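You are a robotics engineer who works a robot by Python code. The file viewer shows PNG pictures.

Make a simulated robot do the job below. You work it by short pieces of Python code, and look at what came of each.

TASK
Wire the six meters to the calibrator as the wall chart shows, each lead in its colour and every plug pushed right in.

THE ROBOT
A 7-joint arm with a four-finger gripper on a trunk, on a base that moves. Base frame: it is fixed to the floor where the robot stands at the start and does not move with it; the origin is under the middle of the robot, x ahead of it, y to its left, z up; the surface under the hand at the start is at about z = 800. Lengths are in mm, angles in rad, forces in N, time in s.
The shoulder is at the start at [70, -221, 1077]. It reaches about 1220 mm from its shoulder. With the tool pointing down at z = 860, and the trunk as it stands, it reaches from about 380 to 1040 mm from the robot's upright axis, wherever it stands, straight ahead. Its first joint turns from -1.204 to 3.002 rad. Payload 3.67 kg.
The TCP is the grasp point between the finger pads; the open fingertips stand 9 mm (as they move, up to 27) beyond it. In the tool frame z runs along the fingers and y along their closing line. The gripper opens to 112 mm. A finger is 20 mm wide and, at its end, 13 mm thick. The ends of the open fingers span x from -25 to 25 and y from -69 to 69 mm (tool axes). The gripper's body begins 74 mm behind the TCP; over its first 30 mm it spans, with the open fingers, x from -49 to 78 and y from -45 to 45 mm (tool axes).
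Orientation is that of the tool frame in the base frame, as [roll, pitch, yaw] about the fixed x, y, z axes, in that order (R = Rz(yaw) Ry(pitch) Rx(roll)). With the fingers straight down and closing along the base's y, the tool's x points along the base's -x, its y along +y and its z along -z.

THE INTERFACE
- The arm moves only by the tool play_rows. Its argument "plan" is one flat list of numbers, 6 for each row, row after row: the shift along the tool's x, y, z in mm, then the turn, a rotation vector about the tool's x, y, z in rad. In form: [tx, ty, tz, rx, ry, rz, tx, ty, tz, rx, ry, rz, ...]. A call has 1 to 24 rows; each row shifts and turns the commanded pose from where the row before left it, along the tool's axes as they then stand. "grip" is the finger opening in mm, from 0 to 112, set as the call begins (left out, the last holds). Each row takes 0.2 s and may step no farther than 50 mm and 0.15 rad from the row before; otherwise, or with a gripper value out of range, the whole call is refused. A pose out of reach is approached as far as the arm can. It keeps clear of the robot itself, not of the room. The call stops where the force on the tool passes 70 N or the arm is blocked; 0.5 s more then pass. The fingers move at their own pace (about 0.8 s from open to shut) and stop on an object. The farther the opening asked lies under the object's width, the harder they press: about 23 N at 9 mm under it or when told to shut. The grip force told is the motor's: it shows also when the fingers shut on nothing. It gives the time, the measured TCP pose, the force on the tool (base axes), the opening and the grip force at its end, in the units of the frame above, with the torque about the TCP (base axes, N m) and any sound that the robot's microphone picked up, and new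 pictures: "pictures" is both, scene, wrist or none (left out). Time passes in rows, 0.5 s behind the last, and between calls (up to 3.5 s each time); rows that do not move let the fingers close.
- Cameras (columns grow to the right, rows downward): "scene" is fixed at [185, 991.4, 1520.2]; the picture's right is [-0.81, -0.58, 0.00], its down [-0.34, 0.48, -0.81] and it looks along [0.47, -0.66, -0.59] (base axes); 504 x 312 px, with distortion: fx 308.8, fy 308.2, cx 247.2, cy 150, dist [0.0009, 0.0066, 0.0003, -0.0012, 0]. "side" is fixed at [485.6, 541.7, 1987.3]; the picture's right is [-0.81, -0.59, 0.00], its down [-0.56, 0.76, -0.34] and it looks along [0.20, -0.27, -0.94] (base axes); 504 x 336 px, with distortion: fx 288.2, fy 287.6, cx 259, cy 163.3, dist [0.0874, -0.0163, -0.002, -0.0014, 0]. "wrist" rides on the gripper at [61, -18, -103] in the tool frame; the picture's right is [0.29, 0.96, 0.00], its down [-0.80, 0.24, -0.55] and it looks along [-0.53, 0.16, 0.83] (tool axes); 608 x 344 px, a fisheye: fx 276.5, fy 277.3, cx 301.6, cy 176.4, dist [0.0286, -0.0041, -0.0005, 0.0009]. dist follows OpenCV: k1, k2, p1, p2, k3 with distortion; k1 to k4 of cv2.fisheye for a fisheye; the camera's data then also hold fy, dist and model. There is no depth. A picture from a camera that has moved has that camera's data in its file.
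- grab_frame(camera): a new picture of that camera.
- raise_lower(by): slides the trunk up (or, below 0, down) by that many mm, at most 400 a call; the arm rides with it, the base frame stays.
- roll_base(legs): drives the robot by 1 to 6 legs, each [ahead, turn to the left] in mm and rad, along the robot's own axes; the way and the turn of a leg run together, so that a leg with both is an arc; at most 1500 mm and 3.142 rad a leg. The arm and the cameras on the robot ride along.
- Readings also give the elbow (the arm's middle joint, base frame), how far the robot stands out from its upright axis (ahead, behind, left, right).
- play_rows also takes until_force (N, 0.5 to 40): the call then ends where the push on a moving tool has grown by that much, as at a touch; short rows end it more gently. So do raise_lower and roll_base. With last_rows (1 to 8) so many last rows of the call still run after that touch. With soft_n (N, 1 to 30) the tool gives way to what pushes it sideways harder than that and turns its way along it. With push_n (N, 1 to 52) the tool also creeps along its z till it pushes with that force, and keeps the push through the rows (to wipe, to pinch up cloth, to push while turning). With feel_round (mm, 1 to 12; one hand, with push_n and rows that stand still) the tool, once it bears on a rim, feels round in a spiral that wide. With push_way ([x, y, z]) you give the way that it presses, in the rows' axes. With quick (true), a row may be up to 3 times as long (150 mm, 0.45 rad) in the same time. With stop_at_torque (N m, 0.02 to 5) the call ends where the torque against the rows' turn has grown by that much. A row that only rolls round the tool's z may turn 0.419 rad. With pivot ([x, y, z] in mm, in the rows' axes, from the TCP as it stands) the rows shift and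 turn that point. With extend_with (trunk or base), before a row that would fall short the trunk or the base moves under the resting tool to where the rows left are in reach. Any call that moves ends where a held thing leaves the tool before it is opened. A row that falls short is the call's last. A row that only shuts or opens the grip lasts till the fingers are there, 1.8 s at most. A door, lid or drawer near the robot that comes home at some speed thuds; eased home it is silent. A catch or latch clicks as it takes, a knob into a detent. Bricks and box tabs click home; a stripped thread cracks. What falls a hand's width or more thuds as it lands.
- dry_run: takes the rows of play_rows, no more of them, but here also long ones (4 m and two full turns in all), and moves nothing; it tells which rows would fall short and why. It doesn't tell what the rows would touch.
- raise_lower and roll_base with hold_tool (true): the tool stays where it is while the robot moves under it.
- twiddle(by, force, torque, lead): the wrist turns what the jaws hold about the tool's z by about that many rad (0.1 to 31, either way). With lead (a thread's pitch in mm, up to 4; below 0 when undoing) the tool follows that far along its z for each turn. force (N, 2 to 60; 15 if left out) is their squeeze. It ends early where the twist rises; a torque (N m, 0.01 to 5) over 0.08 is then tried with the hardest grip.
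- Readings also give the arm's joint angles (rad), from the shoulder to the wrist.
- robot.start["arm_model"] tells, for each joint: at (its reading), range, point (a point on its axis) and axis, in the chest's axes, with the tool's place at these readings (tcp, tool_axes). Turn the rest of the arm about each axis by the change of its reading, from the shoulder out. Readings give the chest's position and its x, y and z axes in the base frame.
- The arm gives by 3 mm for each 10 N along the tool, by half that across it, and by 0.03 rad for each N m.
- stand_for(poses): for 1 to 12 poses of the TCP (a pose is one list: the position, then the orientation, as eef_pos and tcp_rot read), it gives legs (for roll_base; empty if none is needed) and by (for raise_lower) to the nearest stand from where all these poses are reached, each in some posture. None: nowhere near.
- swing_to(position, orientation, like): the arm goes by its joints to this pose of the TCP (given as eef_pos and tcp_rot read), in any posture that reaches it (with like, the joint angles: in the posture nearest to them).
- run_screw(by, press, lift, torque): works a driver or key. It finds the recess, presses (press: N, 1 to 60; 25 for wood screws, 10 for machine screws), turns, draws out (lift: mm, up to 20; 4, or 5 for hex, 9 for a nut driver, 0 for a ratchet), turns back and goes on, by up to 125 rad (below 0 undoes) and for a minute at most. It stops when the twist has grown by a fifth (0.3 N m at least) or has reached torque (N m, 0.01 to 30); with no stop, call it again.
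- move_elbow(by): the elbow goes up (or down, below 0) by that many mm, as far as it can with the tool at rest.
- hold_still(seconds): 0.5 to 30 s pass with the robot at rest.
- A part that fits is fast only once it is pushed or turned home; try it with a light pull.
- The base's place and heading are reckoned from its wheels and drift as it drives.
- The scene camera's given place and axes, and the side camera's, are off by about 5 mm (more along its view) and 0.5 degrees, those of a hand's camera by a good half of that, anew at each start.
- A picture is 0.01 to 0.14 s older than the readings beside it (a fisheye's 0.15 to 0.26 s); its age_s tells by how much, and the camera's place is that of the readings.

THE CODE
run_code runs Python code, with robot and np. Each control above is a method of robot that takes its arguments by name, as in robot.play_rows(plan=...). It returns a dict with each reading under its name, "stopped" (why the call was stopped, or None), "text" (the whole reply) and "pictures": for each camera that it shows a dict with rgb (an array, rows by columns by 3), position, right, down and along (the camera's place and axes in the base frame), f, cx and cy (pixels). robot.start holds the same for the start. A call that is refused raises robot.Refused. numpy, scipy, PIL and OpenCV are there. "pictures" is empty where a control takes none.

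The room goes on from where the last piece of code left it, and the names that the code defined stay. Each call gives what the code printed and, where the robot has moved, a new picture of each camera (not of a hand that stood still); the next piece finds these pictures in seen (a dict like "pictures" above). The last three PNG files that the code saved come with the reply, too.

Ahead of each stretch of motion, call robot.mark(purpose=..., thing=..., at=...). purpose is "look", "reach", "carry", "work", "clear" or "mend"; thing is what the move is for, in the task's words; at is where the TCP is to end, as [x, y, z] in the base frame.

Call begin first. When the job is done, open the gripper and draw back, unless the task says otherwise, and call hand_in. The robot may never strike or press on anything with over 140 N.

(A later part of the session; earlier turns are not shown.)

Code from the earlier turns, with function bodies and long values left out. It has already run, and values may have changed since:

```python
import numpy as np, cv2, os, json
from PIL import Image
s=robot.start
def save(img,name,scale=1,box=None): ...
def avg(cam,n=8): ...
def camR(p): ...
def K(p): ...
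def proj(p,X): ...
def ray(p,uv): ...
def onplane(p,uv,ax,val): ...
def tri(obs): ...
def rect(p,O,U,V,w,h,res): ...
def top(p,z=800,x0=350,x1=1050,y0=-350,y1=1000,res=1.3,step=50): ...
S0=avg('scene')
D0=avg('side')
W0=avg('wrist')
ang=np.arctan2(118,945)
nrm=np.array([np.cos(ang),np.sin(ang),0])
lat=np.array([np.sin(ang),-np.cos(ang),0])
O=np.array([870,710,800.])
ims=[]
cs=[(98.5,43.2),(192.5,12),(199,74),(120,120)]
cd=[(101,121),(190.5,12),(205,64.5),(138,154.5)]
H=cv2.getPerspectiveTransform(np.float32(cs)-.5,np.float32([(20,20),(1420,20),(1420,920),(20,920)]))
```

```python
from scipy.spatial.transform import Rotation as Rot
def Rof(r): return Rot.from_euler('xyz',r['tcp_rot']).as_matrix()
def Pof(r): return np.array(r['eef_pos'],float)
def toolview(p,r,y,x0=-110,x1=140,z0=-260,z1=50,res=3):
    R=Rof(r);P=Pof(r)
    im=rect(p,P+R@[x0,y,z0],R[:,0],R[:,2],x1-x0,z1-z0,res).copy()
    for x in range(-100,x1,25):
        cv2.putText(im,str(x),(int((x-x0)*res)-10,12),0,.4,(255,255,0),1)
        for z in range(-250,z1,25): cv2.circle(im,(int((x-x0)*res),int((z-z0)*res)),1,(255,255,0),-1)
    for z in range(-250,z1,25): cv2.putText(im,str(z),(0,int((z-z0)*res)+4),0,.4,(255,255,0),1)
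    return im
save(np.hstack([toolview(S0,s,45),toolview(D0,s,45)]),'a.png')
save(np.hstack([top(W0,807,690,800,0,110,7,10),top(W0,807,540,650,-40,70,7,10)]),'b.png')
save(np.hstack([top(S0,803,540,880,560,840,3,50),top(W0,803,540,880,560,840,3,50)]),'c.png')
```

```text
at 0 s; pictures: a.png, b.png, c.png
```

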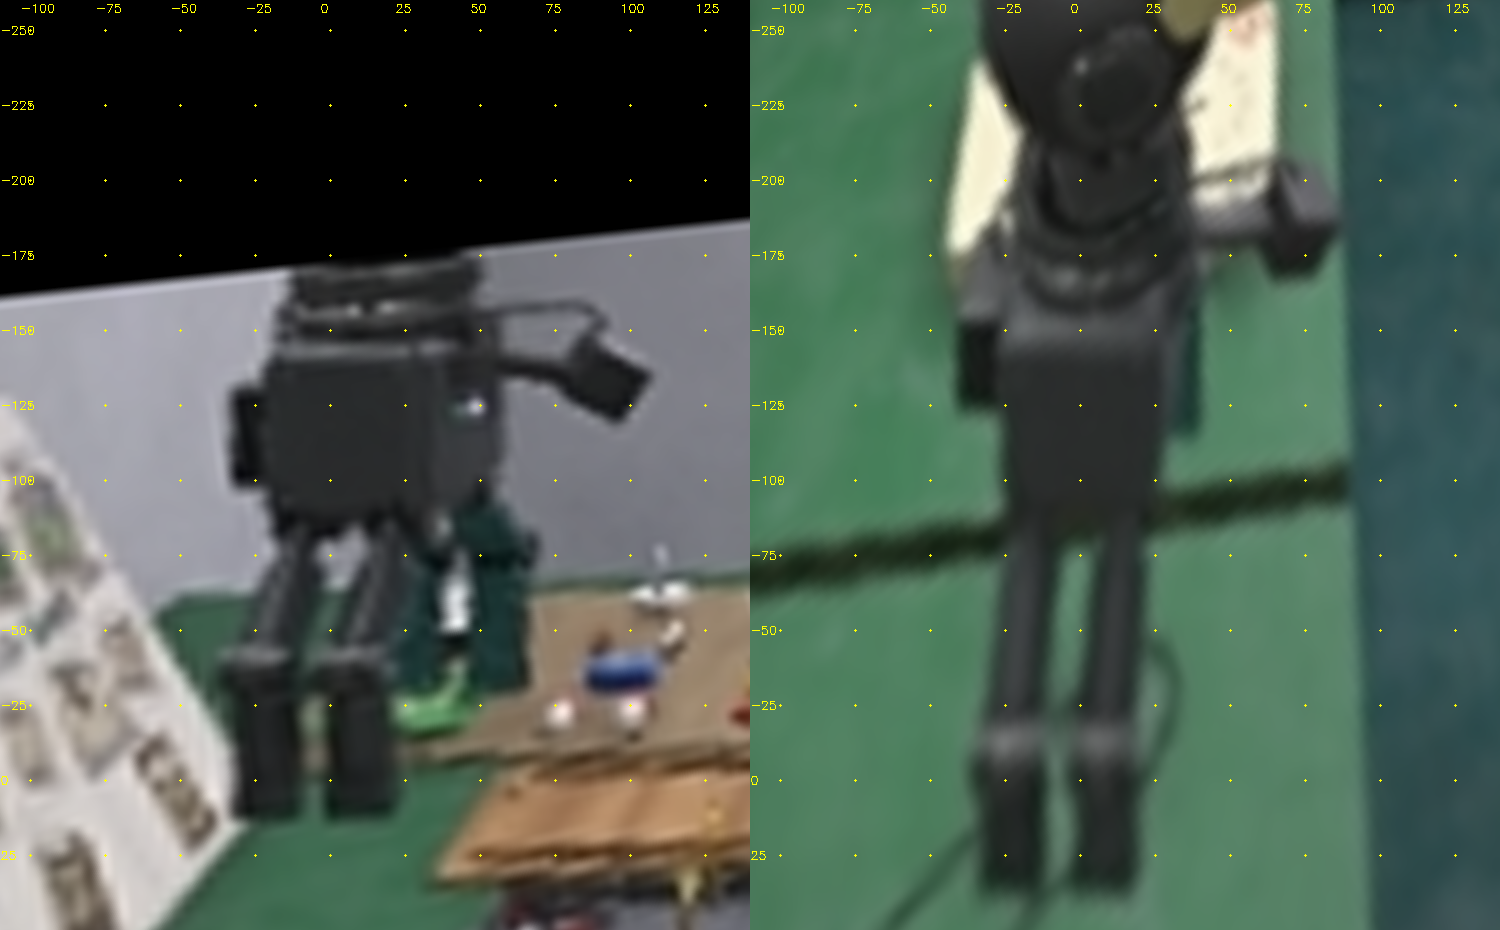

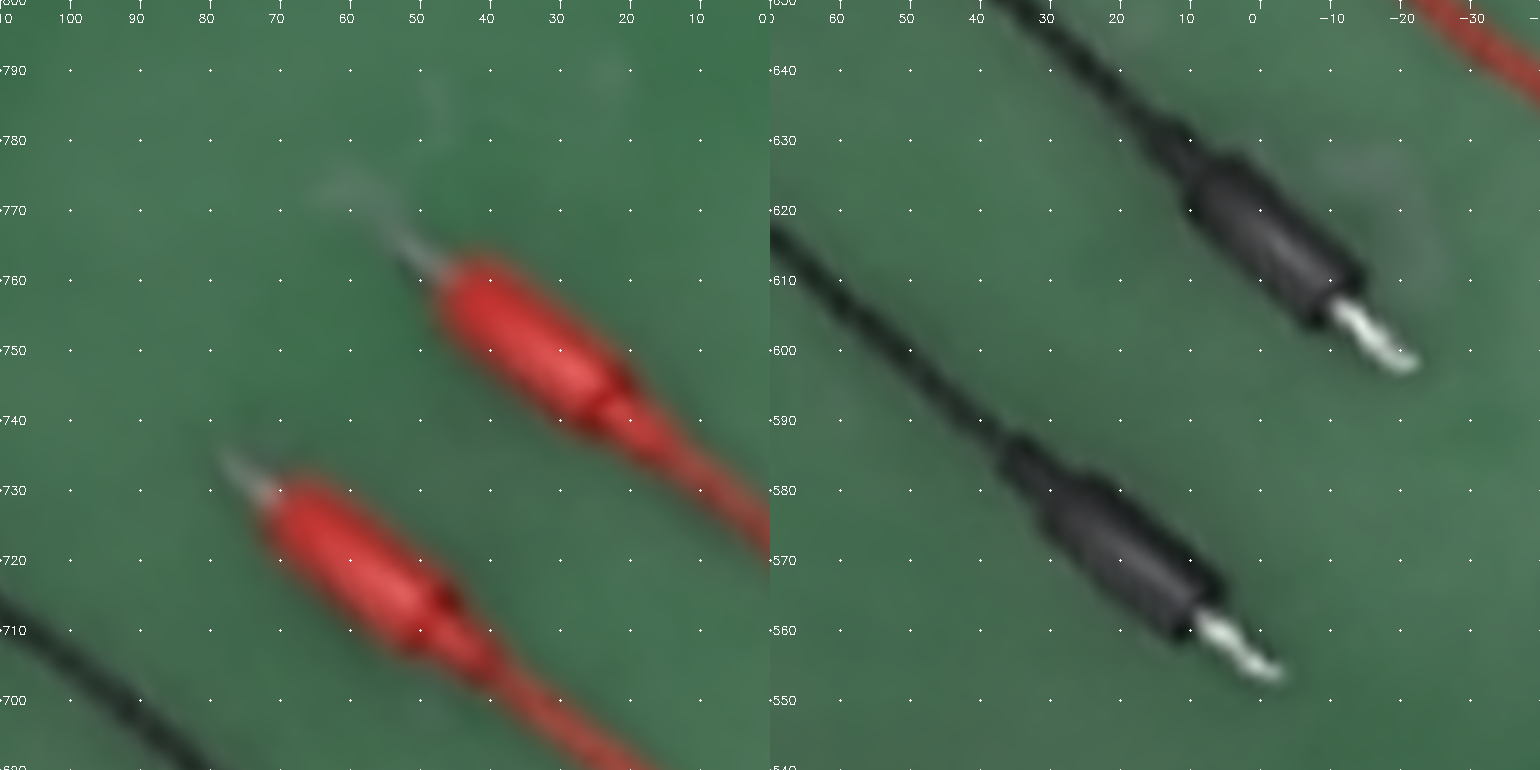

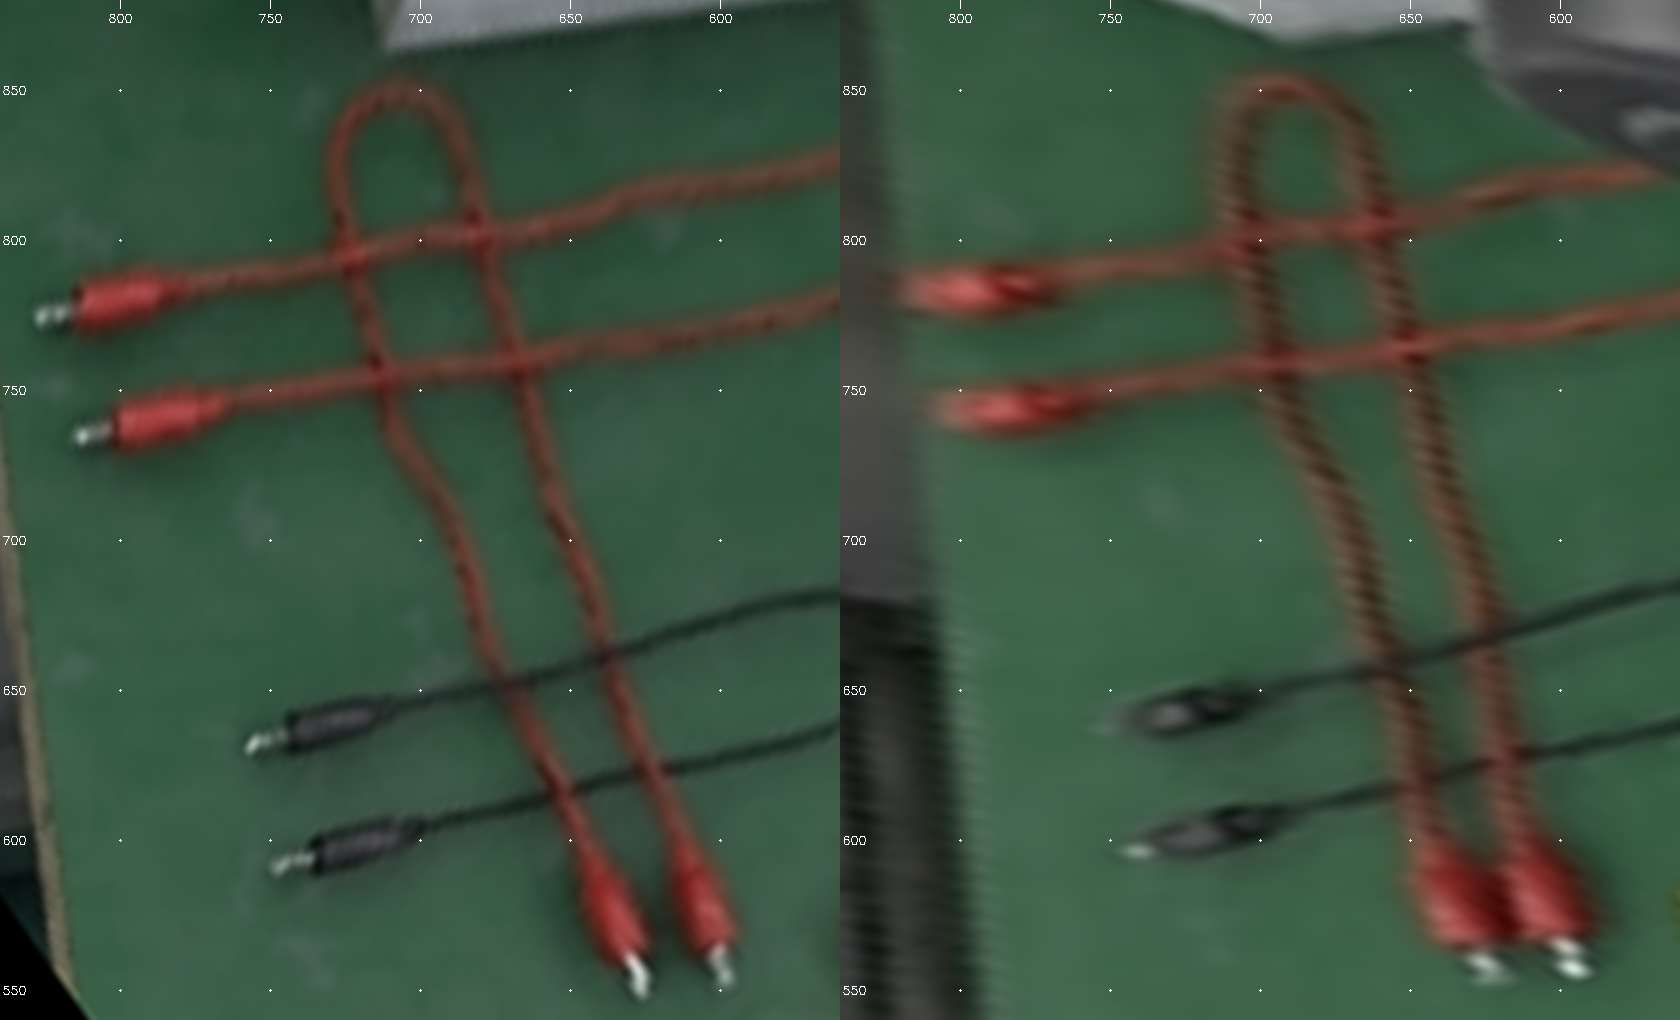

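```python
am=s['arm_model']
Q0=np.array(am['at']); AX=np.array(am['axis']); AX/=np.linalg.norm(AX,axis=1)[:,None]; PT=np.array(am['point']); RG=np.array(am['range'])
T0=np.array(am['tcp']); R0=np.array(am['tool_axes']).T
def fk(q):
    R=np.eye(3); t=np.zeros(3); ax=[];pt=[]
    for i in range(7):
        a=R@AX[i]; p=R@PT[i]+t; ax.append(a); pt.append(p)
        Ri=Rot.from_rotvec(a*(q[i]-Q0[i])).as_matrix()
        R=Ri@R; t=Ri@(t-p)+p
    return R@T0+t,R@R0,np.array(ax),np.array(pt)
def toolR(yaw,tilt=0.):
    # yaw: heading of the plug's tip (= tool -x); tilt: fingers lean towards the tip
    f=np.array([np.cos(yaw),np.sin(yaw),0]); up=np.array([0,0,1.])
    z=np.sin(tilt)*f-np.cos(tilt)*up; x=-np.cos(tilt)*f-np.sin(tilt)*up
    return np.stack([x,np.cross(z,x),z],1)
def ik(P,R,q,it=60):
    q=q.copy()
    for k in range(it):
        p,r,ax,pt=fk(q)
        e=np.r_[(P-p)/400,Rot.from_matrix(R@r.T).as_rotvec()]
        if np.linalg.norm(e)<1e-4: break
        J=np.r_[np.cross(ax,p-pt).T/400,ax.T]
        w=np.ones(7)
        for rep in range(2):
            Jw=J*w
            dq=w*(Jw.T@np.linalg.solve(Jw@Jw.T+1e-3*np.eye(6),e*min(1,.3/np.linalg.norm(e))))
            w[((q+dq>RG[:,1]-.03)&(dq>0))|((q+dq<RG[:,0]+.03)&(dq<0))]=0
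        q=np.clip(q+dq,RG[:,0],RG[:,1])
    return q,np.linalg.norm(e)
d2r=np.pi/180
tg=[('A1',O+lat*38-nrm*40+[0,0,60],7),('L',O+lat*340-nrm*40+[0,0,60],7),('C30',O+lat*606-nrm*40+[0,0,60],7),('V15',O+lat*908-nrm*40+[0,0,60],7),
('R1',[785,780,827],97),('K1',[600,705,827],100),('R2',[595,610,827],200),('Y1',[565,540,827],15),('K2',[580,395,827],78),('Y2',[650,225,827],125),('K3',[585,30,827],-135),('K4',[845,-170,827],42),('edge',[520,250,827],180)]
for st in [(0,0,0),(80,400,10),(60,380,20),(0,350,35),(0,250,55),(0,160,80)]:
    Rb=Rot.from_euler('z',st[2]*d2r).as_matrix(); pb=np.array([st[0],st[1],1077.])
    print(st,'shoulder',np.round(pb+Rb@PT[1]))
    for n,P,yw in tg:
        q,e=ik(Rb.T@(np.array(P)-pb),Rb.T@toolR(yw*d2r,.06),Q0)
        print('  ',n,np.round(q,2),'ok' if e<2e-3 else 'FAIL %.3f'%e)
poses=[list(map(float,P))+list(Rot.from_matrix(toolR(yw*d2r,.06)).as_euler('xyz')) for n,P,yw in tg[:12]]
r=robot.stand_for(poses=poses); print(r['text'])
save(top(D0,0,-900,900,-600,1700,.6,100),'a.png')
save(D0['rgb'],'b.png',3)
```

```text
(0, 0, 0) shoulder [  70. -221. 1077.]
   A1 [ 1.28 -0.36  1.91  0.61 -2.09 -1.81  1.3 ] FAIL 1.336
   L [ 1.61 -0.33  1.49  0.64 -1.52 -1.49  0.85] FAIL 0.033
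   C30 [ 2.14 -0.26  0.29  1.13 -0.15 -0.93  0.34] ok
   V15 [ 2.15  0.1   0.2   1.23 -0.27 -0.89  0.07] ok
   R1 [ 1.28 -0.36  2.35  0.42 -2.52 -1.66 -0.02] FAIL 1.362
   K1 [ 1.68 -0.35  1.41  0.78 -1.45 -1.33  0.11] FAIL 1.324
   R2 [ 2.24 -0.35  0.76  1.68  0.61 -0.22  2.8 ] FAIL 0.825
   Y1 [ 1.74 -0.36  1.3   1.26 -1.35 -1.29  1.42] FAIL 0.337
   K2 [ 2.05 -0.31  1.04  1.48 -0.97 -0.95  0.12] ok
   Y2 [ 2.17 -0.12  0.82  1.65 -0.77 -0.82 -0.99] ok
   K3 [ 2.56 -0.34  0.33  2.04  0.14 -0.5   2.69] ok
   K4 [ 2.23  0.2   0.31  1.55 -0.5  -0.73 -0.33] ok
   edge [ 2.13 -0.1   1.01  1.85 -1.   -0.89 -1.58] ok
(80, 400, 10) shoulder [ 187.  194. 1077.]
   A1 [ 2.33 -0.35  0.31  1.47 -0.04 -0.75  0.55] ok
   L [ 2.41  0.03  0.13  1.76 -0.21 -0.6   0.3 ] ok
   C30 [ 2.44  0.38 -0.07  1.71 -0.38 -0.65  0.04] ok
   V15 [ 2.4   0.75 -0.14  1.3  -0.49 -0.9  -0.31] ok
   R1 [ 2.12 -0.23  0.69  1.34 -0.55 -0.87 -0.59] ok
   K1 [ 2.38 -0.23  0.73  1.88 -0.58 -0.57 -0.4 ] ok
   R2 [ 2.6  -0.36  0.4   2.11  0.53 -0.44  2.97] FAIL 0.167
   Y1 [ 2.65 -0.32  0.49  2.24 -0.03 -0.27  0.52] ok
   K2 [ 2.58  0.03  0.32  2.4  -0.69 -0.23 -0.26] ok
   Y2 [ 2.57  0.61  0.2   2.31 -1.13 -0.64 -1.12] ok
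   K3 [ 2.68  0.27 -0.47  2.39 -0.26 -0.26  2.24] ok
   K4 [ 2.61  0.88 -0.19  1.6  -0.76 -0.82 -0.72] ok
   edge [ 2.5   0.7   0.37  2.47 -1.29 -0.8  -1.77] FAIL 0.102
(60, 380, 20) shoulder [ 201.  196. 1077.]
   A1 [ 2.32 -0.22  0.2   1.51 -0.05 -0.73  0.56] ok
   L [ 2.44  0.15  0.    1.8  -0.23 -0.58  0.31] ok
   C30 [ 2.53  0.5  -0.22  1.75 -0.41 -0.64  0.06] ok
   V15 [ 2.59  0.88 -0.35  1.35 -0.54 -0.89 -0.28] ok
   R1 [ 2.12 -0.09  0.59  1.38 -0.55 -0.85 -0.57] ok
   K1 [ 2.37 -0.11  0.61  1.91 -0.58 -0.55 -0.37] ok
   R2 [ 2.18  0.26  0.83  2.05 -1.1  -0.88 -1.78] ok
   Y1 [ 2.62 -0.24  0.35  2.27 -0.04 -0.25  0.55] ok
   K2 [ 2.61  0.11  0.18  2.43 -0.7  -0.21 -0.23] ok
   Y2 [ 2.7   0.71 -0.01  2.34 -1.17 -0.63 -1.08] ok
   K3 [-0.16  2.54  2.51  2.42 -1.1  -0.46  2.98] FAIL 0.029
   K4 [ 2.88  0.98 -0.48  1.64 -0.82 -0.83 -0.68] ok
   edge [ 2.62  0.83  0.2   2.48 -1.3  -0.85 -1.76] FAIL 0.131
(0, 350, 35) shoulder [ 184.  209. 1077.]
   A1 [ 2.29  0.    0.02  1.49 -0.07 -0.74  0.55] ok
   L [ 2.48  0.35 -0.21  1.76 -0.26 -0.61  0.31] ok
   C30 [ 2.67  0.67 -0.48  1.7  -0.44 -0.67  0.07] ok
   V15 [ 2.14  1.74  1.14  1.27 -1.7  -1.61  0.03] ok
   R1 [ 2.12  0.16  0.45  1.37 -0.56 -0.86 -0.59] ok
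   K1 [ 2.36  0.11  0.41  1.91 -0.61 -0.56 -0.39] ok
   R2 [ 2.25  0.51  0.65  2.04 -1.11 -0.89 -1.82] ok
   Y1 [ 2.57 -0.07  0.1   2.26 -0.09 -0.26  0.55] ok
   K2 [ 2.65  0.29 -0.08  2.4  -0.75 -0.24 -0.23] ok
   Y2 [ 2.92  0.76 -0.38  2.31 -1.08 -0.6  -1.19] ok
   K3 [ 2.32  2.33  1.12  2.34 -1.86 -2.01  2.94] FAIL 0.149
   K4 [ 1.98  1.92  1.27  1.57 -1.68 -1.61 -0.45] ok
   edge [ 2.88  0.71 -0.29  2.47 -1.15 -0.61 -1.94] FAIL 0.109
(0, 250, 55) shoulder [ 221.  180. 1077.]
   A1 [ 2.33  0.21 -0.18  1.53 -0.06 -0.72  0.6 ] ok
   L [ 2.63  0.51 -0.48  1.84 -0.3  -0.57  0.41] ok
   C30 [ 0.82  2.01  2.02  1.81 -1.38 -1.22  0.69] ok
   V15 [ 1.71  2.13  1.55  1.43 -1.66 -1.6   0.13] ok
   R1 [ 2.18  0.4   0.27  1.39 -0.54 -0.84 -0.54] ok
   K1 [ 2.4   0.29  0.2   1.91 -0.6  -0.56 -0.32] ok
   R2 [ 2.38  0.71  0.42  2.05 -1.12 -0.88 -1.73] ok
   Y1 [ 2.58  0.06 -0.12  2.28 -0.07 -0.25  0.63] ok
   K2 [ 2.75  0.4  -0.32  2.45 -0.91 -0.23  0.02] ok
   Y2 [ 2.11  2.05  1.13  2.39 -1.66 -1.74 -0.84] ok
   K3 [ 1.61  2.46  1.48  2.47 -1.63 -1.61 -2.96] ok
   K4 [ 1.97  2.32  1.47  1.71 -1.79 -1.75 -0.4 ] ok
   edge [ 2.49  2.04  0.78  2.42 -1.59 -1.93 -1.61] FAIL 0.219
(0, 160, 80) shoulder [ 230.  190. 1077.]
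   A1 [ 2.48  0.52 -0.52  1.57 -0.1  -0.7   0.63] ok
   L [ 2.93  0.67 -1.    1.87 -0.31 -0.55  0.41] ok
   C30 [ 1.12  2.4   1.6   1.83 -1.35 -1.18  0.68] ok
   V15 [ 2.11  2.53  1.84  1.44 -2.14 -1.99 -0.01] ok
   R1 [ 2.39  0.75 -0.06  1.44 -0.59 -0.83 -0.5 ] ok
   K1 [ 2.58  0.57 -0.18  1.94 -0.65 -0.55 -0.27] ok
   R2 [ 2.83  1.01 -0.12  2.08 -1.19 -0.94 -1.67] ok
   Y1 [ 2.7   0.37 -0.47  2.31 -0.53 -0.26  1.06] ok
   K2 [ 2.49  2.23  0.93  2.48 -1.81 -2.    0.39] ok
   Y2 [ 0.55  2.5   1.75  2.41 -1.24 -0.64 -0.99] ok
   K3 [ 0.01  2.51  1.35  2.45 -2.86  0.11 -1.42] FAIL 0.116
   K4 [ 2.1   2.57  1.78  1.53 -2.04 -2.01 -0.52] FAIL 0.185
   edge [ 1.29  2.32  1.58  2.44 -1.42 -1.33 -1.67] FAIL 0.231
legs: [[0.0, 1.19], [403.9, 0.0], [0.0, -1.19]]
by: -100.0
at 0 s; pictures: scene, wrist, side, a.png, b.png
```

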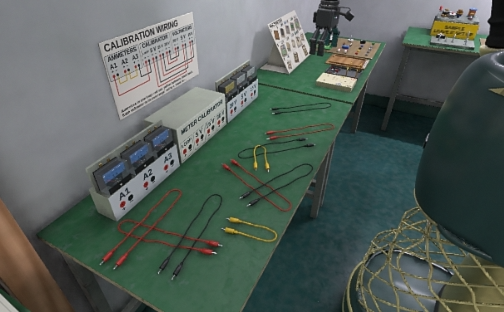

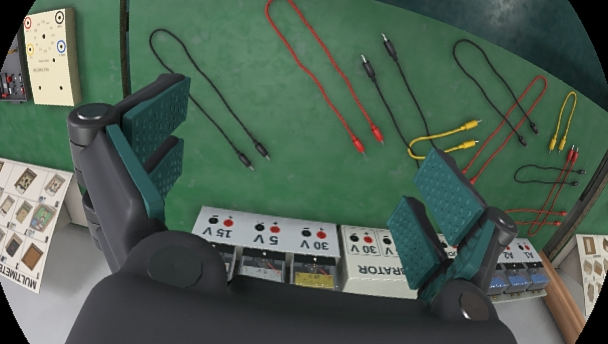

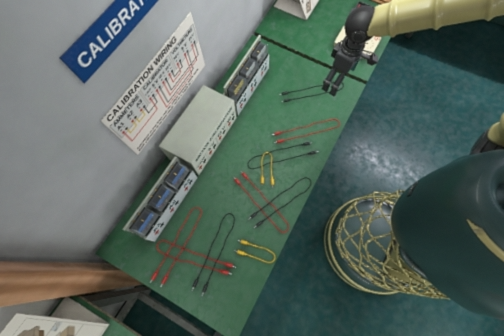

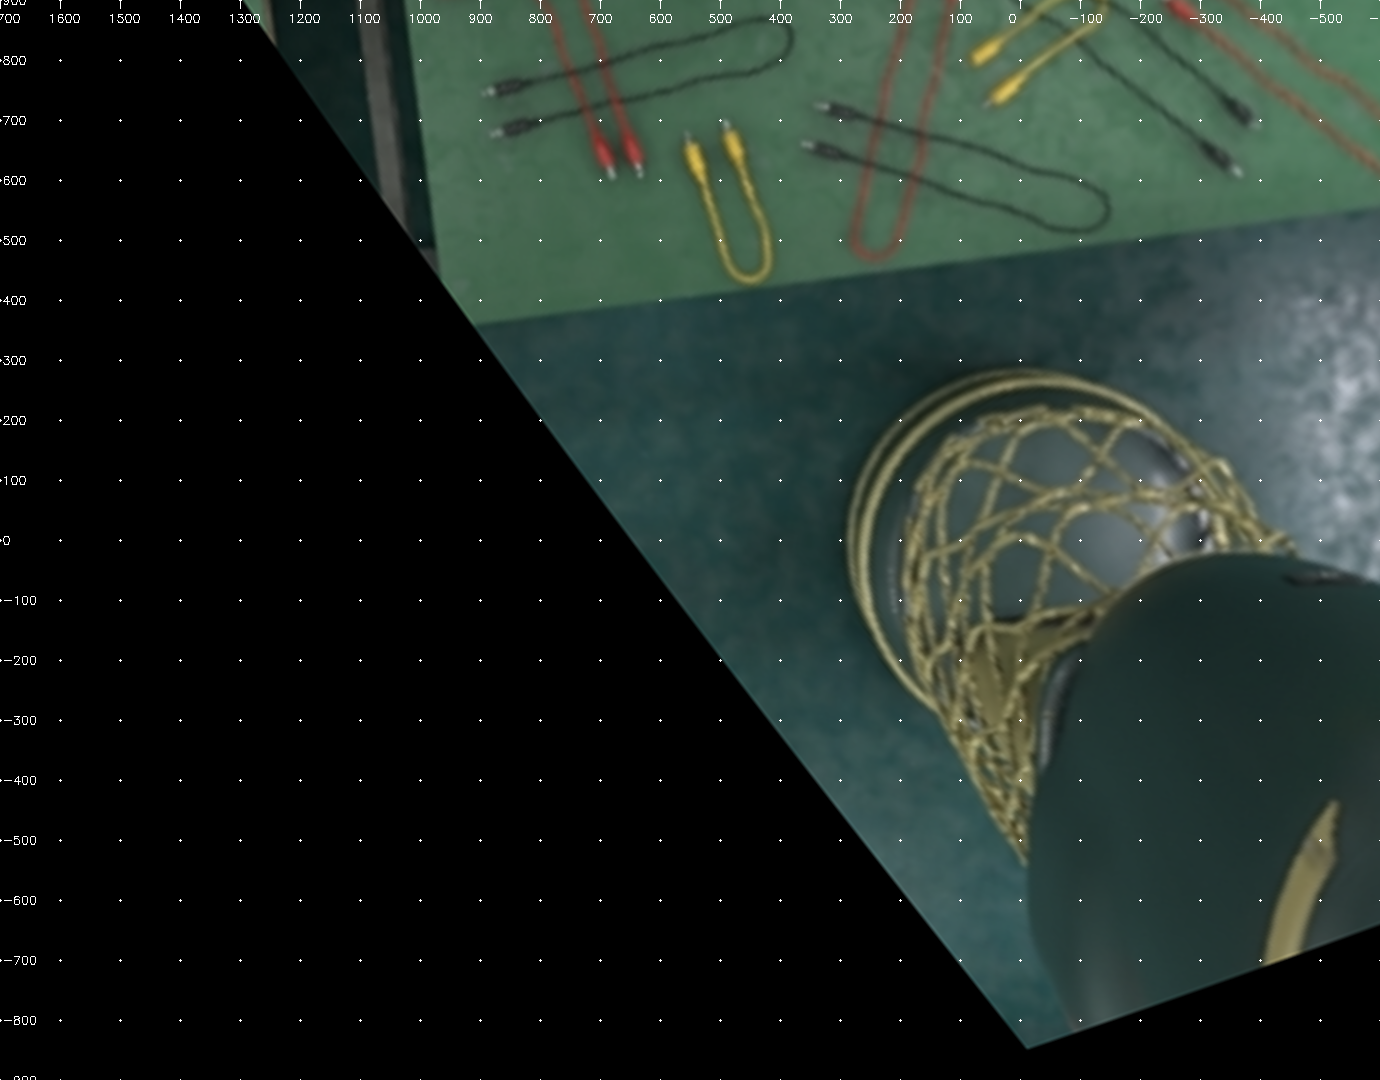

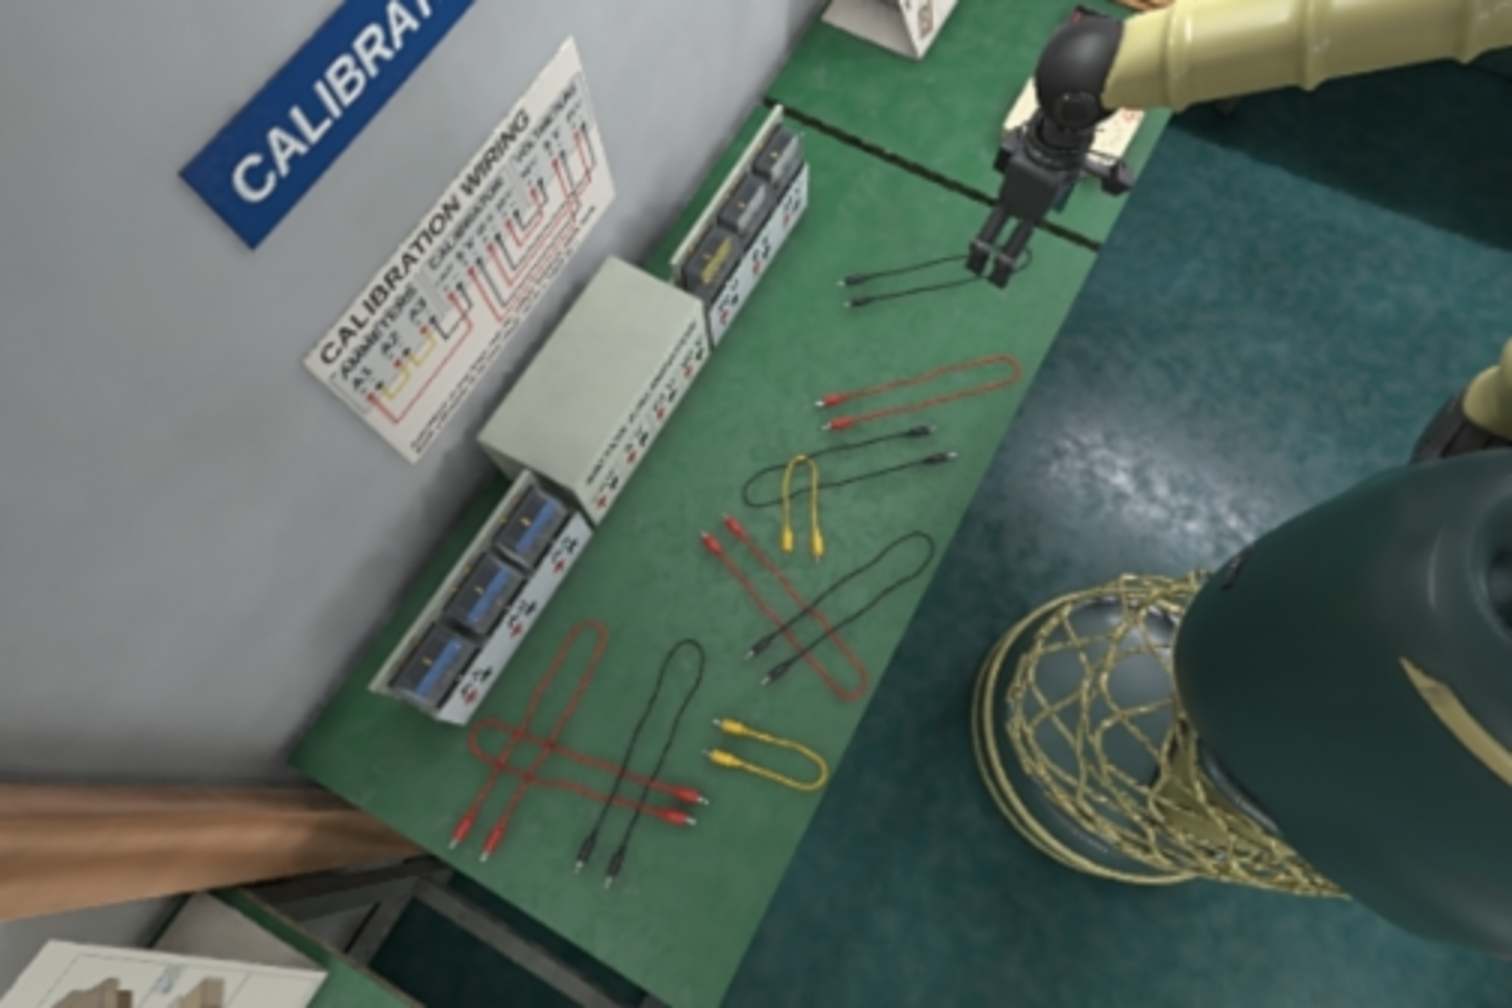

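```python
def brief(r):
    print({k:r.get(k) for k in ('stopped','clock','eef_pos','tcp_rot','wrist_force','moment','finger_gap','gripper_force','joint angles')})
    ex=[l for l in r['text'].split('\n') if not any(l.startswith(k) for k in ('clock','eef_pos','tcp_rot','wrist_force','moment','finger_gap','gripper_force','joint angles','elbow','trunk travel','robot x','stands out','chest'))]
    if ex: print(ex)
h=0.17
end=np.array([65,410,0])+Rot.from_euler('z',h).apply([625.9,-109.9,1148.4])
robot.mark(purpose='reach',thing='leads on the bench',at=[float(v) for v in end])
r=robot.roll_base(legs=[[0,1.414],[415,0],[0,h-1.414]])
print(r['text']); last=r
```

```text
clock: 9.2
eef_pos: [707.3, 413.6, 1147.7]
tcp_rot: [3.141, 0.001, -2.965]
wrist_force: [-0.2, -1.0, -1.0]
moment: [-0.02, -0.01, 0.0]
finger_gap: 112.2
gripper_force: 0.1
joint angles: [2.932, 0.059, 0.271, 1.909, -0.127, -1.047, 0.318]
elbow: [324.0, 209.5, 1576.9]
trunk travel left (down, up): [-525.0, 315.0]
robot x, y, heading: [69.0, 411.9, 0.171]
stands out: [689.0, 280.0, 300.0, 313.0]
chest position: [72.1, 412.6, 1077.5]
chest axes: [[0.9847, 0.1745, -0.0002], [-0.1745, 0.9847, 0.0], [0.0002, 0.0, 1.0]]
at 9 s; pictures: scene, wrist, side
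```

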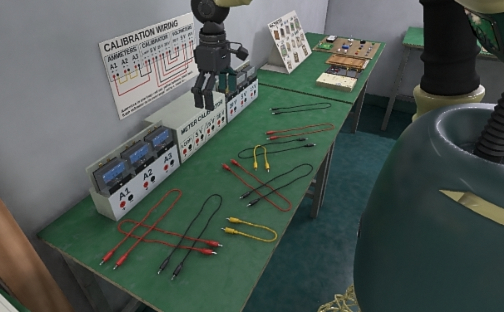

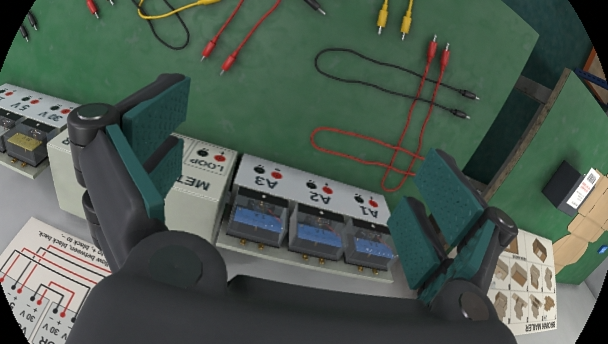

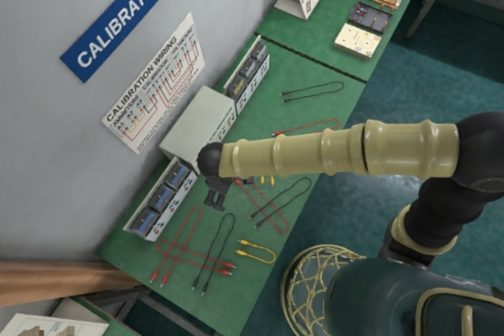

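```python
r1=last
S1=avg('scene'); D1=avg('side'); W1=avg('wrist')
def panel(p,u0=-30,u1=990,z0=-20,z1=170,res=1.8,w=0,du=50,dz=25):
    im=rect(p,O+lat*u0-nrm*w+[0,0,z1],lat,[0,0,-1],u1-u0,z1-z0,res).copy()
    for u in range(int(np.ceil(u0/du)*du),int(u1),du):
        cv2.putText(im,str(u),(int((u-u0)*res)-10,12),0,.4,(255,255,0),1)
        for z in range(int(np.ceil(z0/dz)*dz),int(z1),dz): cv2.circle(im,(int((u-u0)*res),int((z1-z)*res)),1,(255,255,0),-1)
    for z in range(int(np.ceil(z0/dz)*dz),int(z1),dz): cv2.putText(im,str(z),(0,int((z1-z)*res)+4),0,.4,(255,255,0),1)
    return im
save(np.vstack([panel(W1),panel(S1)]),'a.png')
save(top(W1,806),'b.png')
save(np.hstack([toolview(S1,r1,0,res=4,z0=-200),cv2.resize(W1['rgb'][200:344,0:130][::-1,::-1],(903,1000),interpolation=cv2.INTER_CUBIC)]),'c.png')
```

```text
at 9 s; pictures: a.png, b.png, c.png
```

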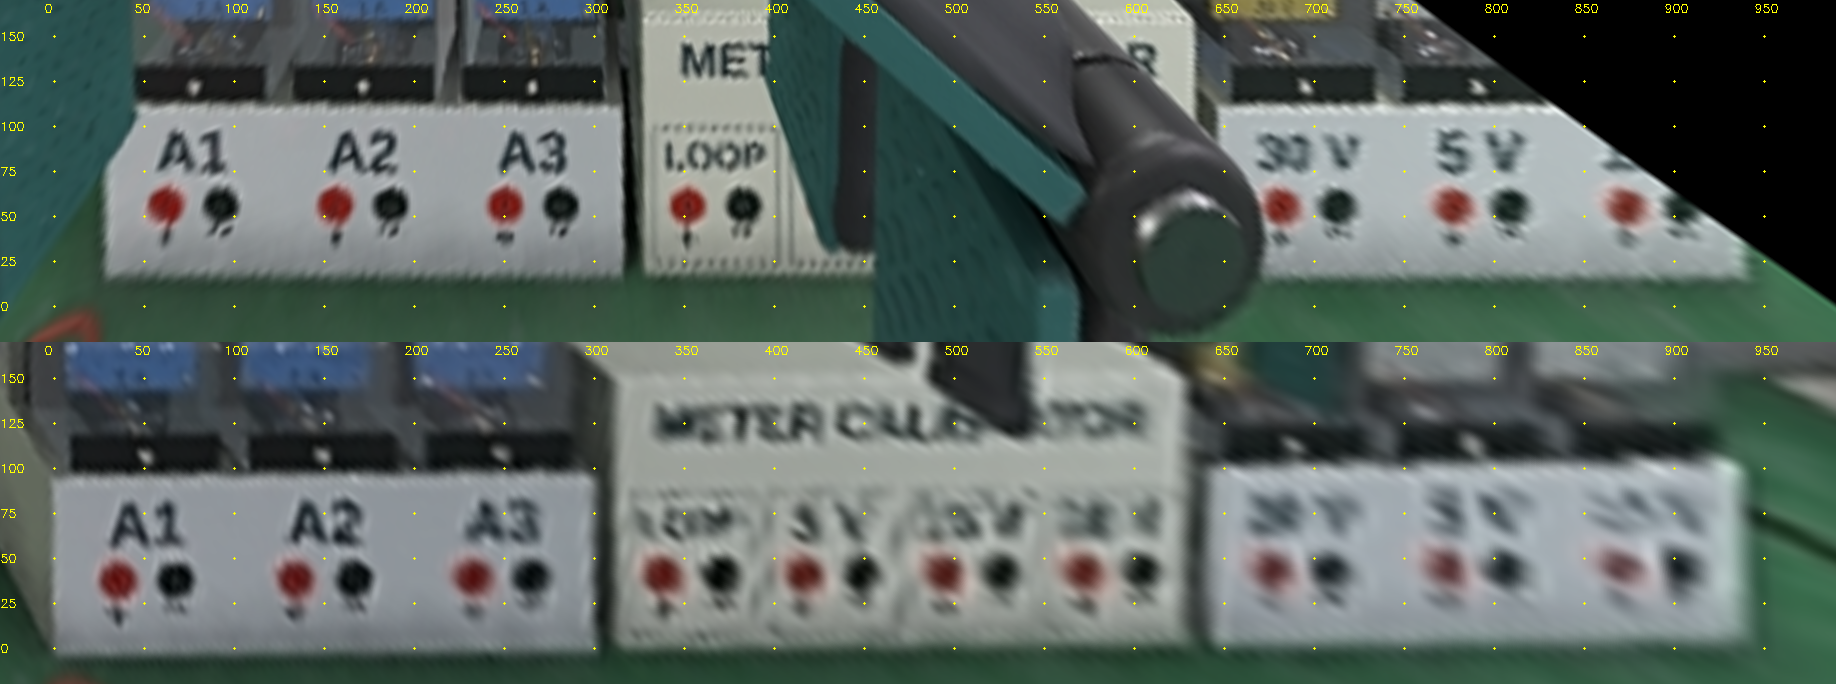

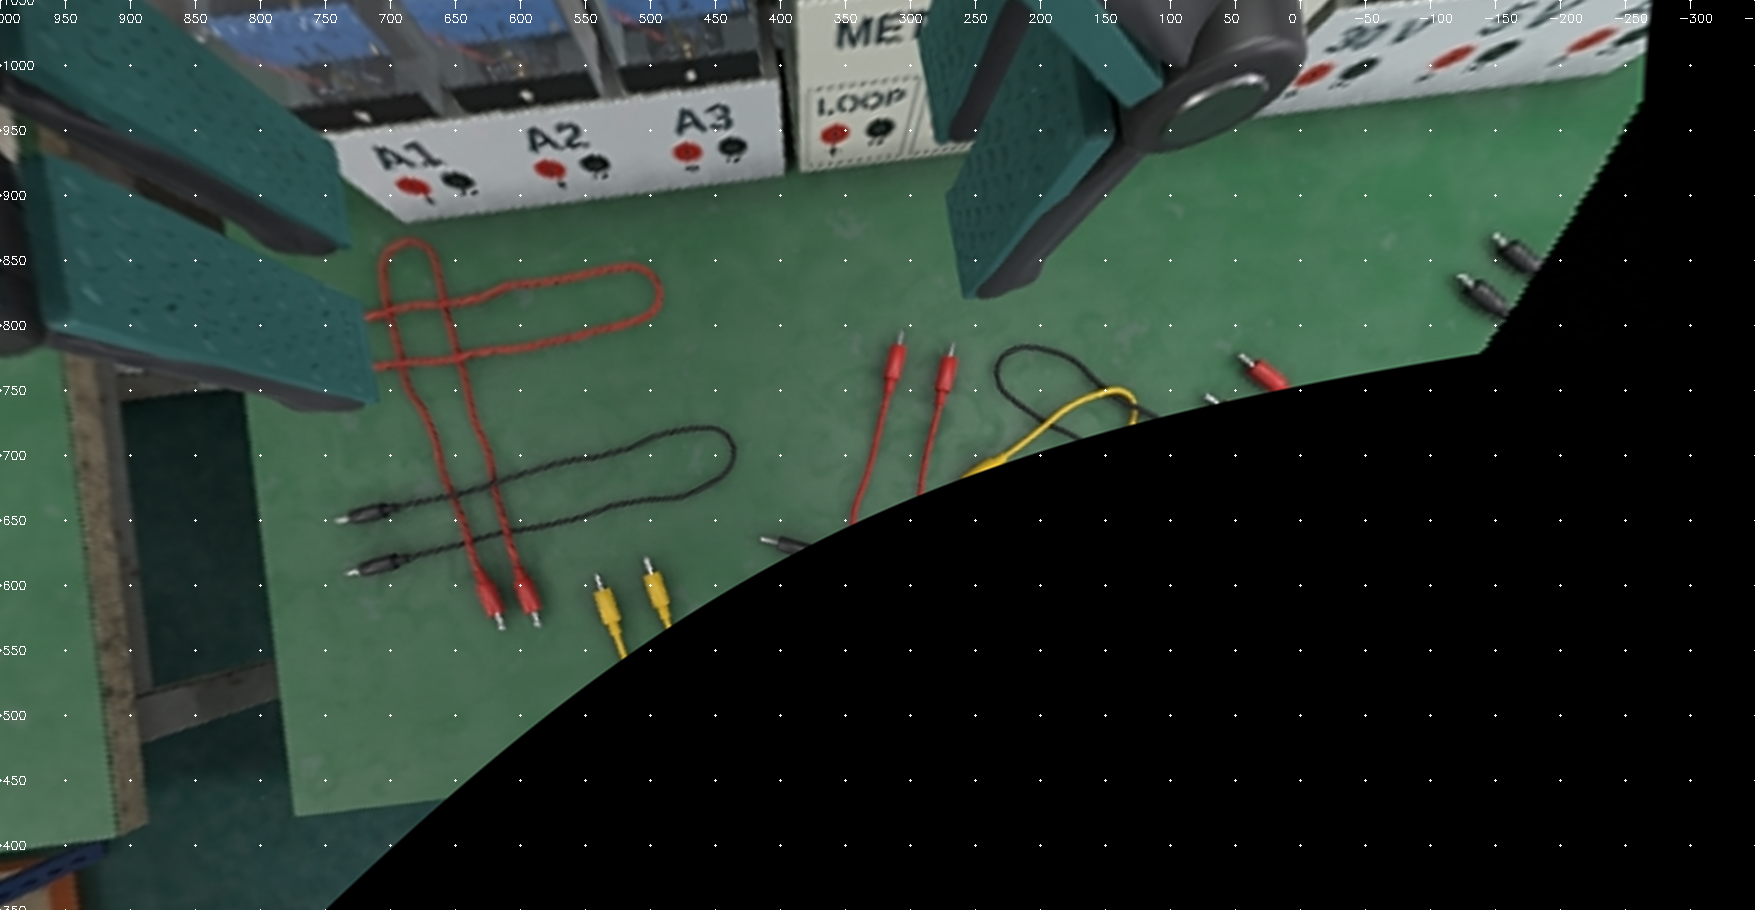

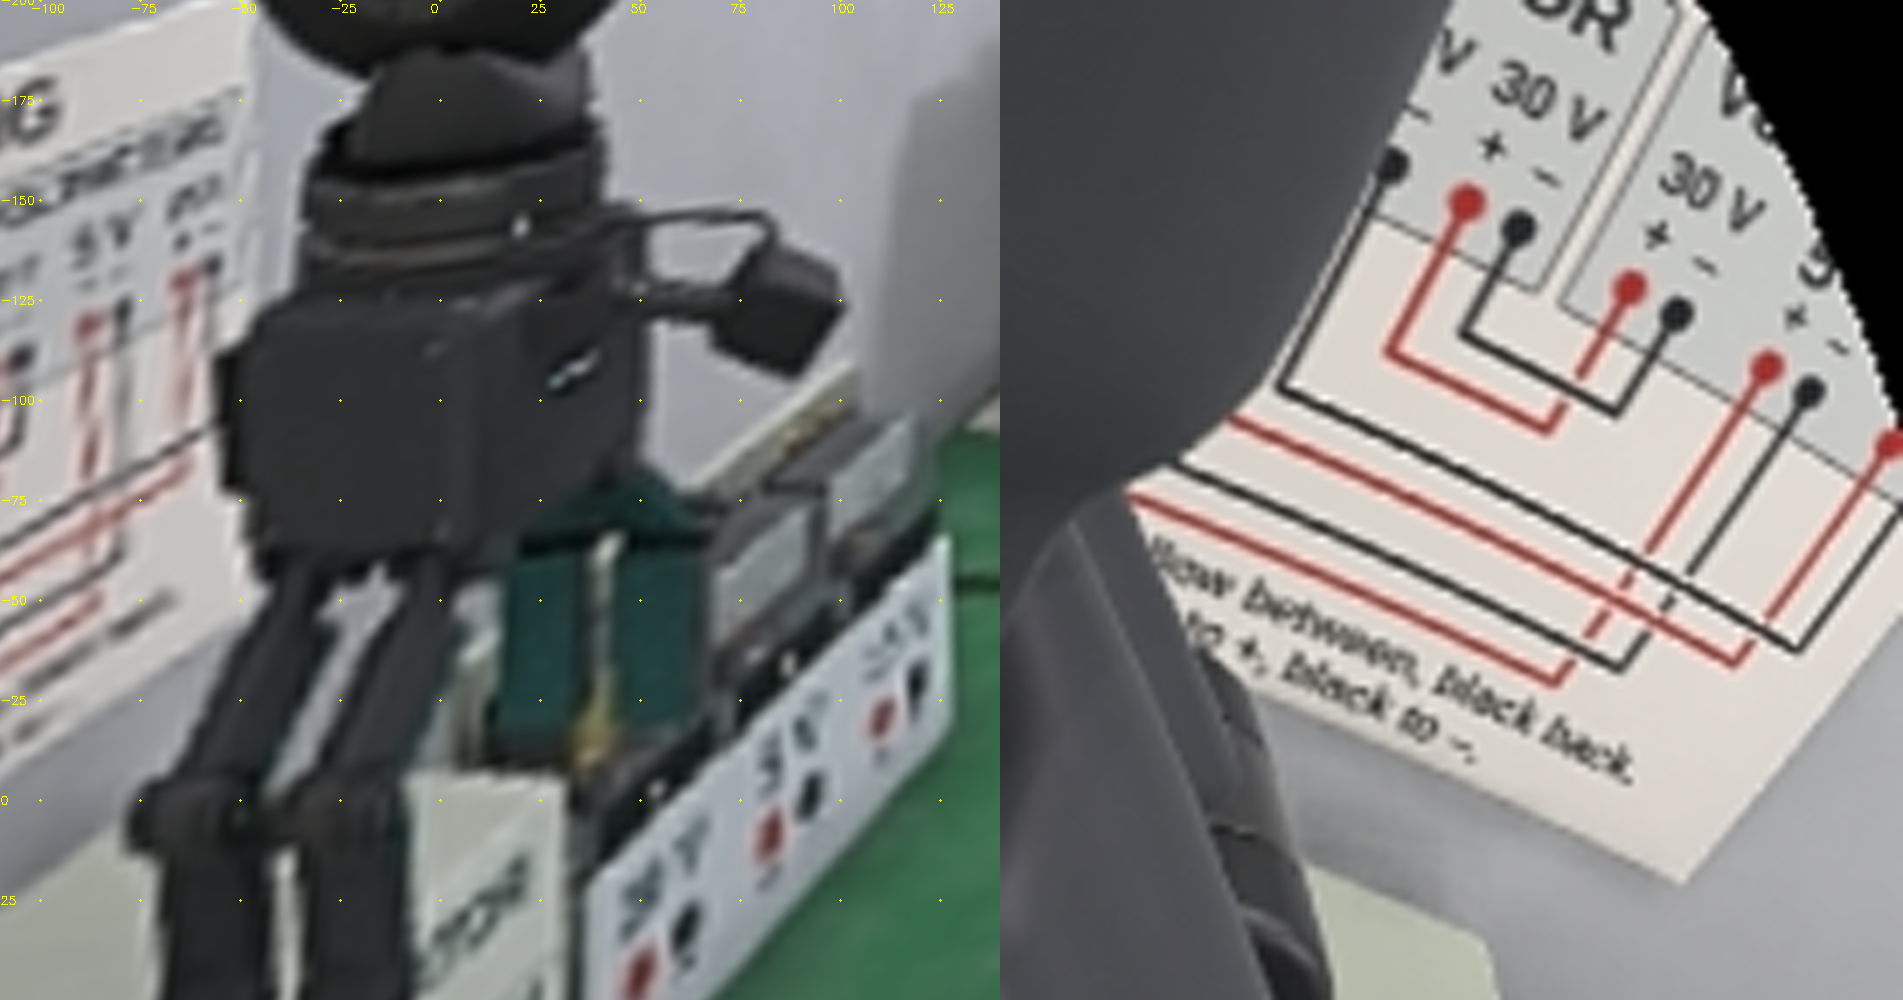

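```python
from scipy.optimize import least_squares
from scipy import ndimage as ndi
NAMES=['A1+','A1-','A2+','A2-','A3+','A3-','L+','L-','C5+','C5-','C15+','C15-','C30+','C30-','V30+','V30-','V5+','V5-','V15+','V15-']
def frame(g):
    a=g[2]; return np.array([g[0],g[1],g[3]]),np.array([np.sin(a),-np.cos(a),0]),np.array([np.cos(a),np.sin(a),0])
def sockU(g):
    pr,pm,pc,gap=g[4:8]
    c=[-gap-pm*2,-gap-pm,-gap]+[pc*k for k in(-1.5,-.5,.5,1.5)]+[gap,gap+pm,gap+2*pm]
    return np.array([[v-pr/2,v+pr/2] for v in c]).ravel()
def socks(g):
    o,l,n=frame(g); return o+sockU(g)[:,None]*l
c0=O+lat*473
G=np.array([c0[0],c0[1],ang,840,32,98,78,223.])
def findsock(p,X,l,n,R=17,res=4,show=False):
    X=np.array(X,float)
    for it in range(3):
        im=rect(p,X-l*R+[0,0,R],l,[0,0,-1],2*R,2*R,res).astype(float)
        g=im[...,1]; yy,xx=np.mgrid[:g.shape[0],:g.shape[1]]/res-R
        rr=np.hypot(xx,yy); bg=np.percentile(g[rr>12],70); fg=np.percentile(g[rr<8],30)
        wgt=np.clip((bg-g)/(bg-fg+1e-6)*1.6-.3,0,1)*(rr<12.5)
        d=np.array([(wgt*xx).sum(),(wgt*yy).sum()])/wgt.sum()
        X=X+l*d[0]-np.array([0,0,d[1]])
    return proj(p,X),X
OBS=[]  # (camkey, pic, reading, socket index, uv, sigma)
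o,l,n=frame(G); SK=socks(G)
for i in range(20):
    uv,X=findsock(S0,SK[i],l,n); OBS.append(('scene',S0,None,i,uv,.3))
    uv,X=findsock(D0,SK[i]+[0,0,10],l,n); OBS.append(('side',D0,None,i,uv,.5))
uW={0:62,1:93,2:156,3:187,4:251,5:282,6:352,7:383,14:681,15:713,16:777,17:808,18:874}
for i,u in uW.items():
    uv,X=findsock(W1,O+lat*u+[0,0,55],l,n); OBS.append(('wrist',W1,r1,i,uv,.3))
# plug points on the bench seen by all three (pixel picks from the top views)
def adj(p,e,local=True):
    q=dict(p); Rc=camR(p); Rn=Rot.from_rotvec(e[3:]).as_matrix()@Rc
    q['position']=np.array(p['position'])+Rc.T@e[:3]; q['right'],q['down'],q['along']=Rn
    return q
def blob(p,X,col,rad=22,z=807):
    X=np.array([X[0],X[1],z],float)
    for it in range(3):
        im=rect(p,X+[rad,rad,0],[0,-1,0],[-1,0,0],2*rad,2*rad,3).astype(float)
        r_,g_,b_=im[...,0],im[...,1],im[...,2]
        f={'r':r_-g_,'y':r_-b_,'k':(r_+b_)/2-g_}[col]
        bg=np.median(f); m=f>bg+.5*(np.percentile(f,97)-bg)
        yy,xx=np.mgrid[-13:14,-13:14]; m=ndi.binary_opening(m,np.hypot(xx,yy)<=13)
        lb,nn=ndi.label(m)
        if nn==0: return None
        cs=np.array(ndi.center_of_mass(m,lb,range(1,nn+1)))/3-rad
        c=cs[np.argmin(np.hypot(*cs.T))]; X=X-[c[0],c[1],0]
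    return X
PL={'K1a':('k',(640,728),(645,725),(657,720)),'K1b':('k',(600,720),(606,717),(616,710)),'R2a':('r',(575,633),(580,633),(588,624)),'R2b':('r',(578,604),(584,603),(591,595)),
'Y1a':('y',(576,543),(580,542),(586,534)),'Y1b':('y',(586,503),(592,503),(597,496)),'R3a':('r',(760,322),(767,320),(774,311)),'R3b':('r',(752,281),(757,281),(766,273))}
POBS=[]
for k,(c,a,b,w_) in PL.items():
    Xs=[blob(p,x,c) for p,x in((S0,a),(D0,b),(W1,w_))]; print(k,[None if x is None else np.round(x[:2],1) for x in Xs])
    for ck,p,x in zip(('scene','side','wrist'),(S0,D0,W1),Xs):
        if x is not None: POBS.append((ck,p,k,proj(p,x)))
E={'scene':np.zeros(6),'side':np.zeros(6),'wrist':np.zeros(6)}
def fit0():
    ks=list(PL)
    def un(x): return x[:8],{'scene':x[8:14],'side':x[14:20],'wrist':x[20:26]},x[26:].reshape(-1,2)
    def res(x):
        g,e,pl=un(x); sk=socks(g); out=[]
        for ck,p,r,i,uv,sg in OBS: out+=list((proj(adj(p,e[ck]),sk[i])-uv)/sg)
        for ck,p,k,uv in POBS: out+=list((proj(adj(p,e[ck]),np.r_[pl[ks.index(k)],807])-uv)/.5)
        for ck in('scene','side'): out+=list(e[ck]/[20,20,20,.02,.02,.02])
        out+=list(e['wrist']/[2,2,2,.003,.003,.003])
        return np.array(out)
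    x0=np.r_[G+[12,-10,0,0,0,0,0,0],np.zeros(18),np.ravel([PL[k][3] for k in ks])]
    f=least_squares(res,x0,loss='soft_l1',x_scale='jac'); print('rms',np.sqrt(np.mean(f.fun**2)))
    return un(f.x)
G,E,pl=fit0(); print(np.round(G,4)); print({k:np.round(v,4) for k,v in E.items()})
Sa=adj(S1,E['scene']); Da=adj(D1,E['side'])
for x in((795,790),(755,778)): print(blob(Sa,x,'r'),blob(Da,x,'r'))
save(top(Sa,806),'a.png')
save(toolview(Sa,r1,0,res=4,z0=-200),'b.png')
```

```text
K1a [array([635.9, 730.3]), array([645.4, 725.8]), array([655.5, 714.1])]
K1b [array([595.9, 721.4]), array([606.2, 717.6]), array([616. , 706.7])]
R2a [array([574.2, 638. ]), array([582.8, 633.3]), array([591.7, 623.6])]
R2b [array([578. , 608.9]), array([585.8, 604.6]), array([593.9, 594.7])]
Y1a [array([562.7, 544.8]), array([571.6, 540.9]), array([582.3, 532.4])]
Y1b [array([577.7, 506.9]), array([585.6, 503. ]), array([595. , 494.4])]
R3a [array([755.7, 325.9]), array([761.5, 322.7]), array([770. , 311.9])]
R3b [array([747.1, 286.4]), array([751.5, 283.7]), array([761.3, 272.7])]
rms 0.29962169561559426
[9.397287e+02 2.293338e+02 1.220000e-01 8.405643e+02 3.216170e+01
 9.839910e+01 7.831760e+01 2.229154e+02]
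{'scene': array([-1.49264e+01, -9.32150e+00,  2.03400e+01,  0.00000e+00,
       -9.50000e-03, -5.10000e-03]), 'side': array([-2.7733e+00, -1.5024e+00,  2.6769e+00, -6.9000e-03, -2.2000e-03,
       -5.6000e-03]), 'wrist': array([ 0.1634,  0.061 , -0.4136,  0.0014, -0.0037, -0.0009])}
[795.13066947 785.10522275 807.        ] [795.72170778 784.77875045 807.        ]
[755.95828706 772.18970154 807.        ] [756.43201914 771.97406199 807.        ]
at 9 s; pictures: a.png, b.png
```

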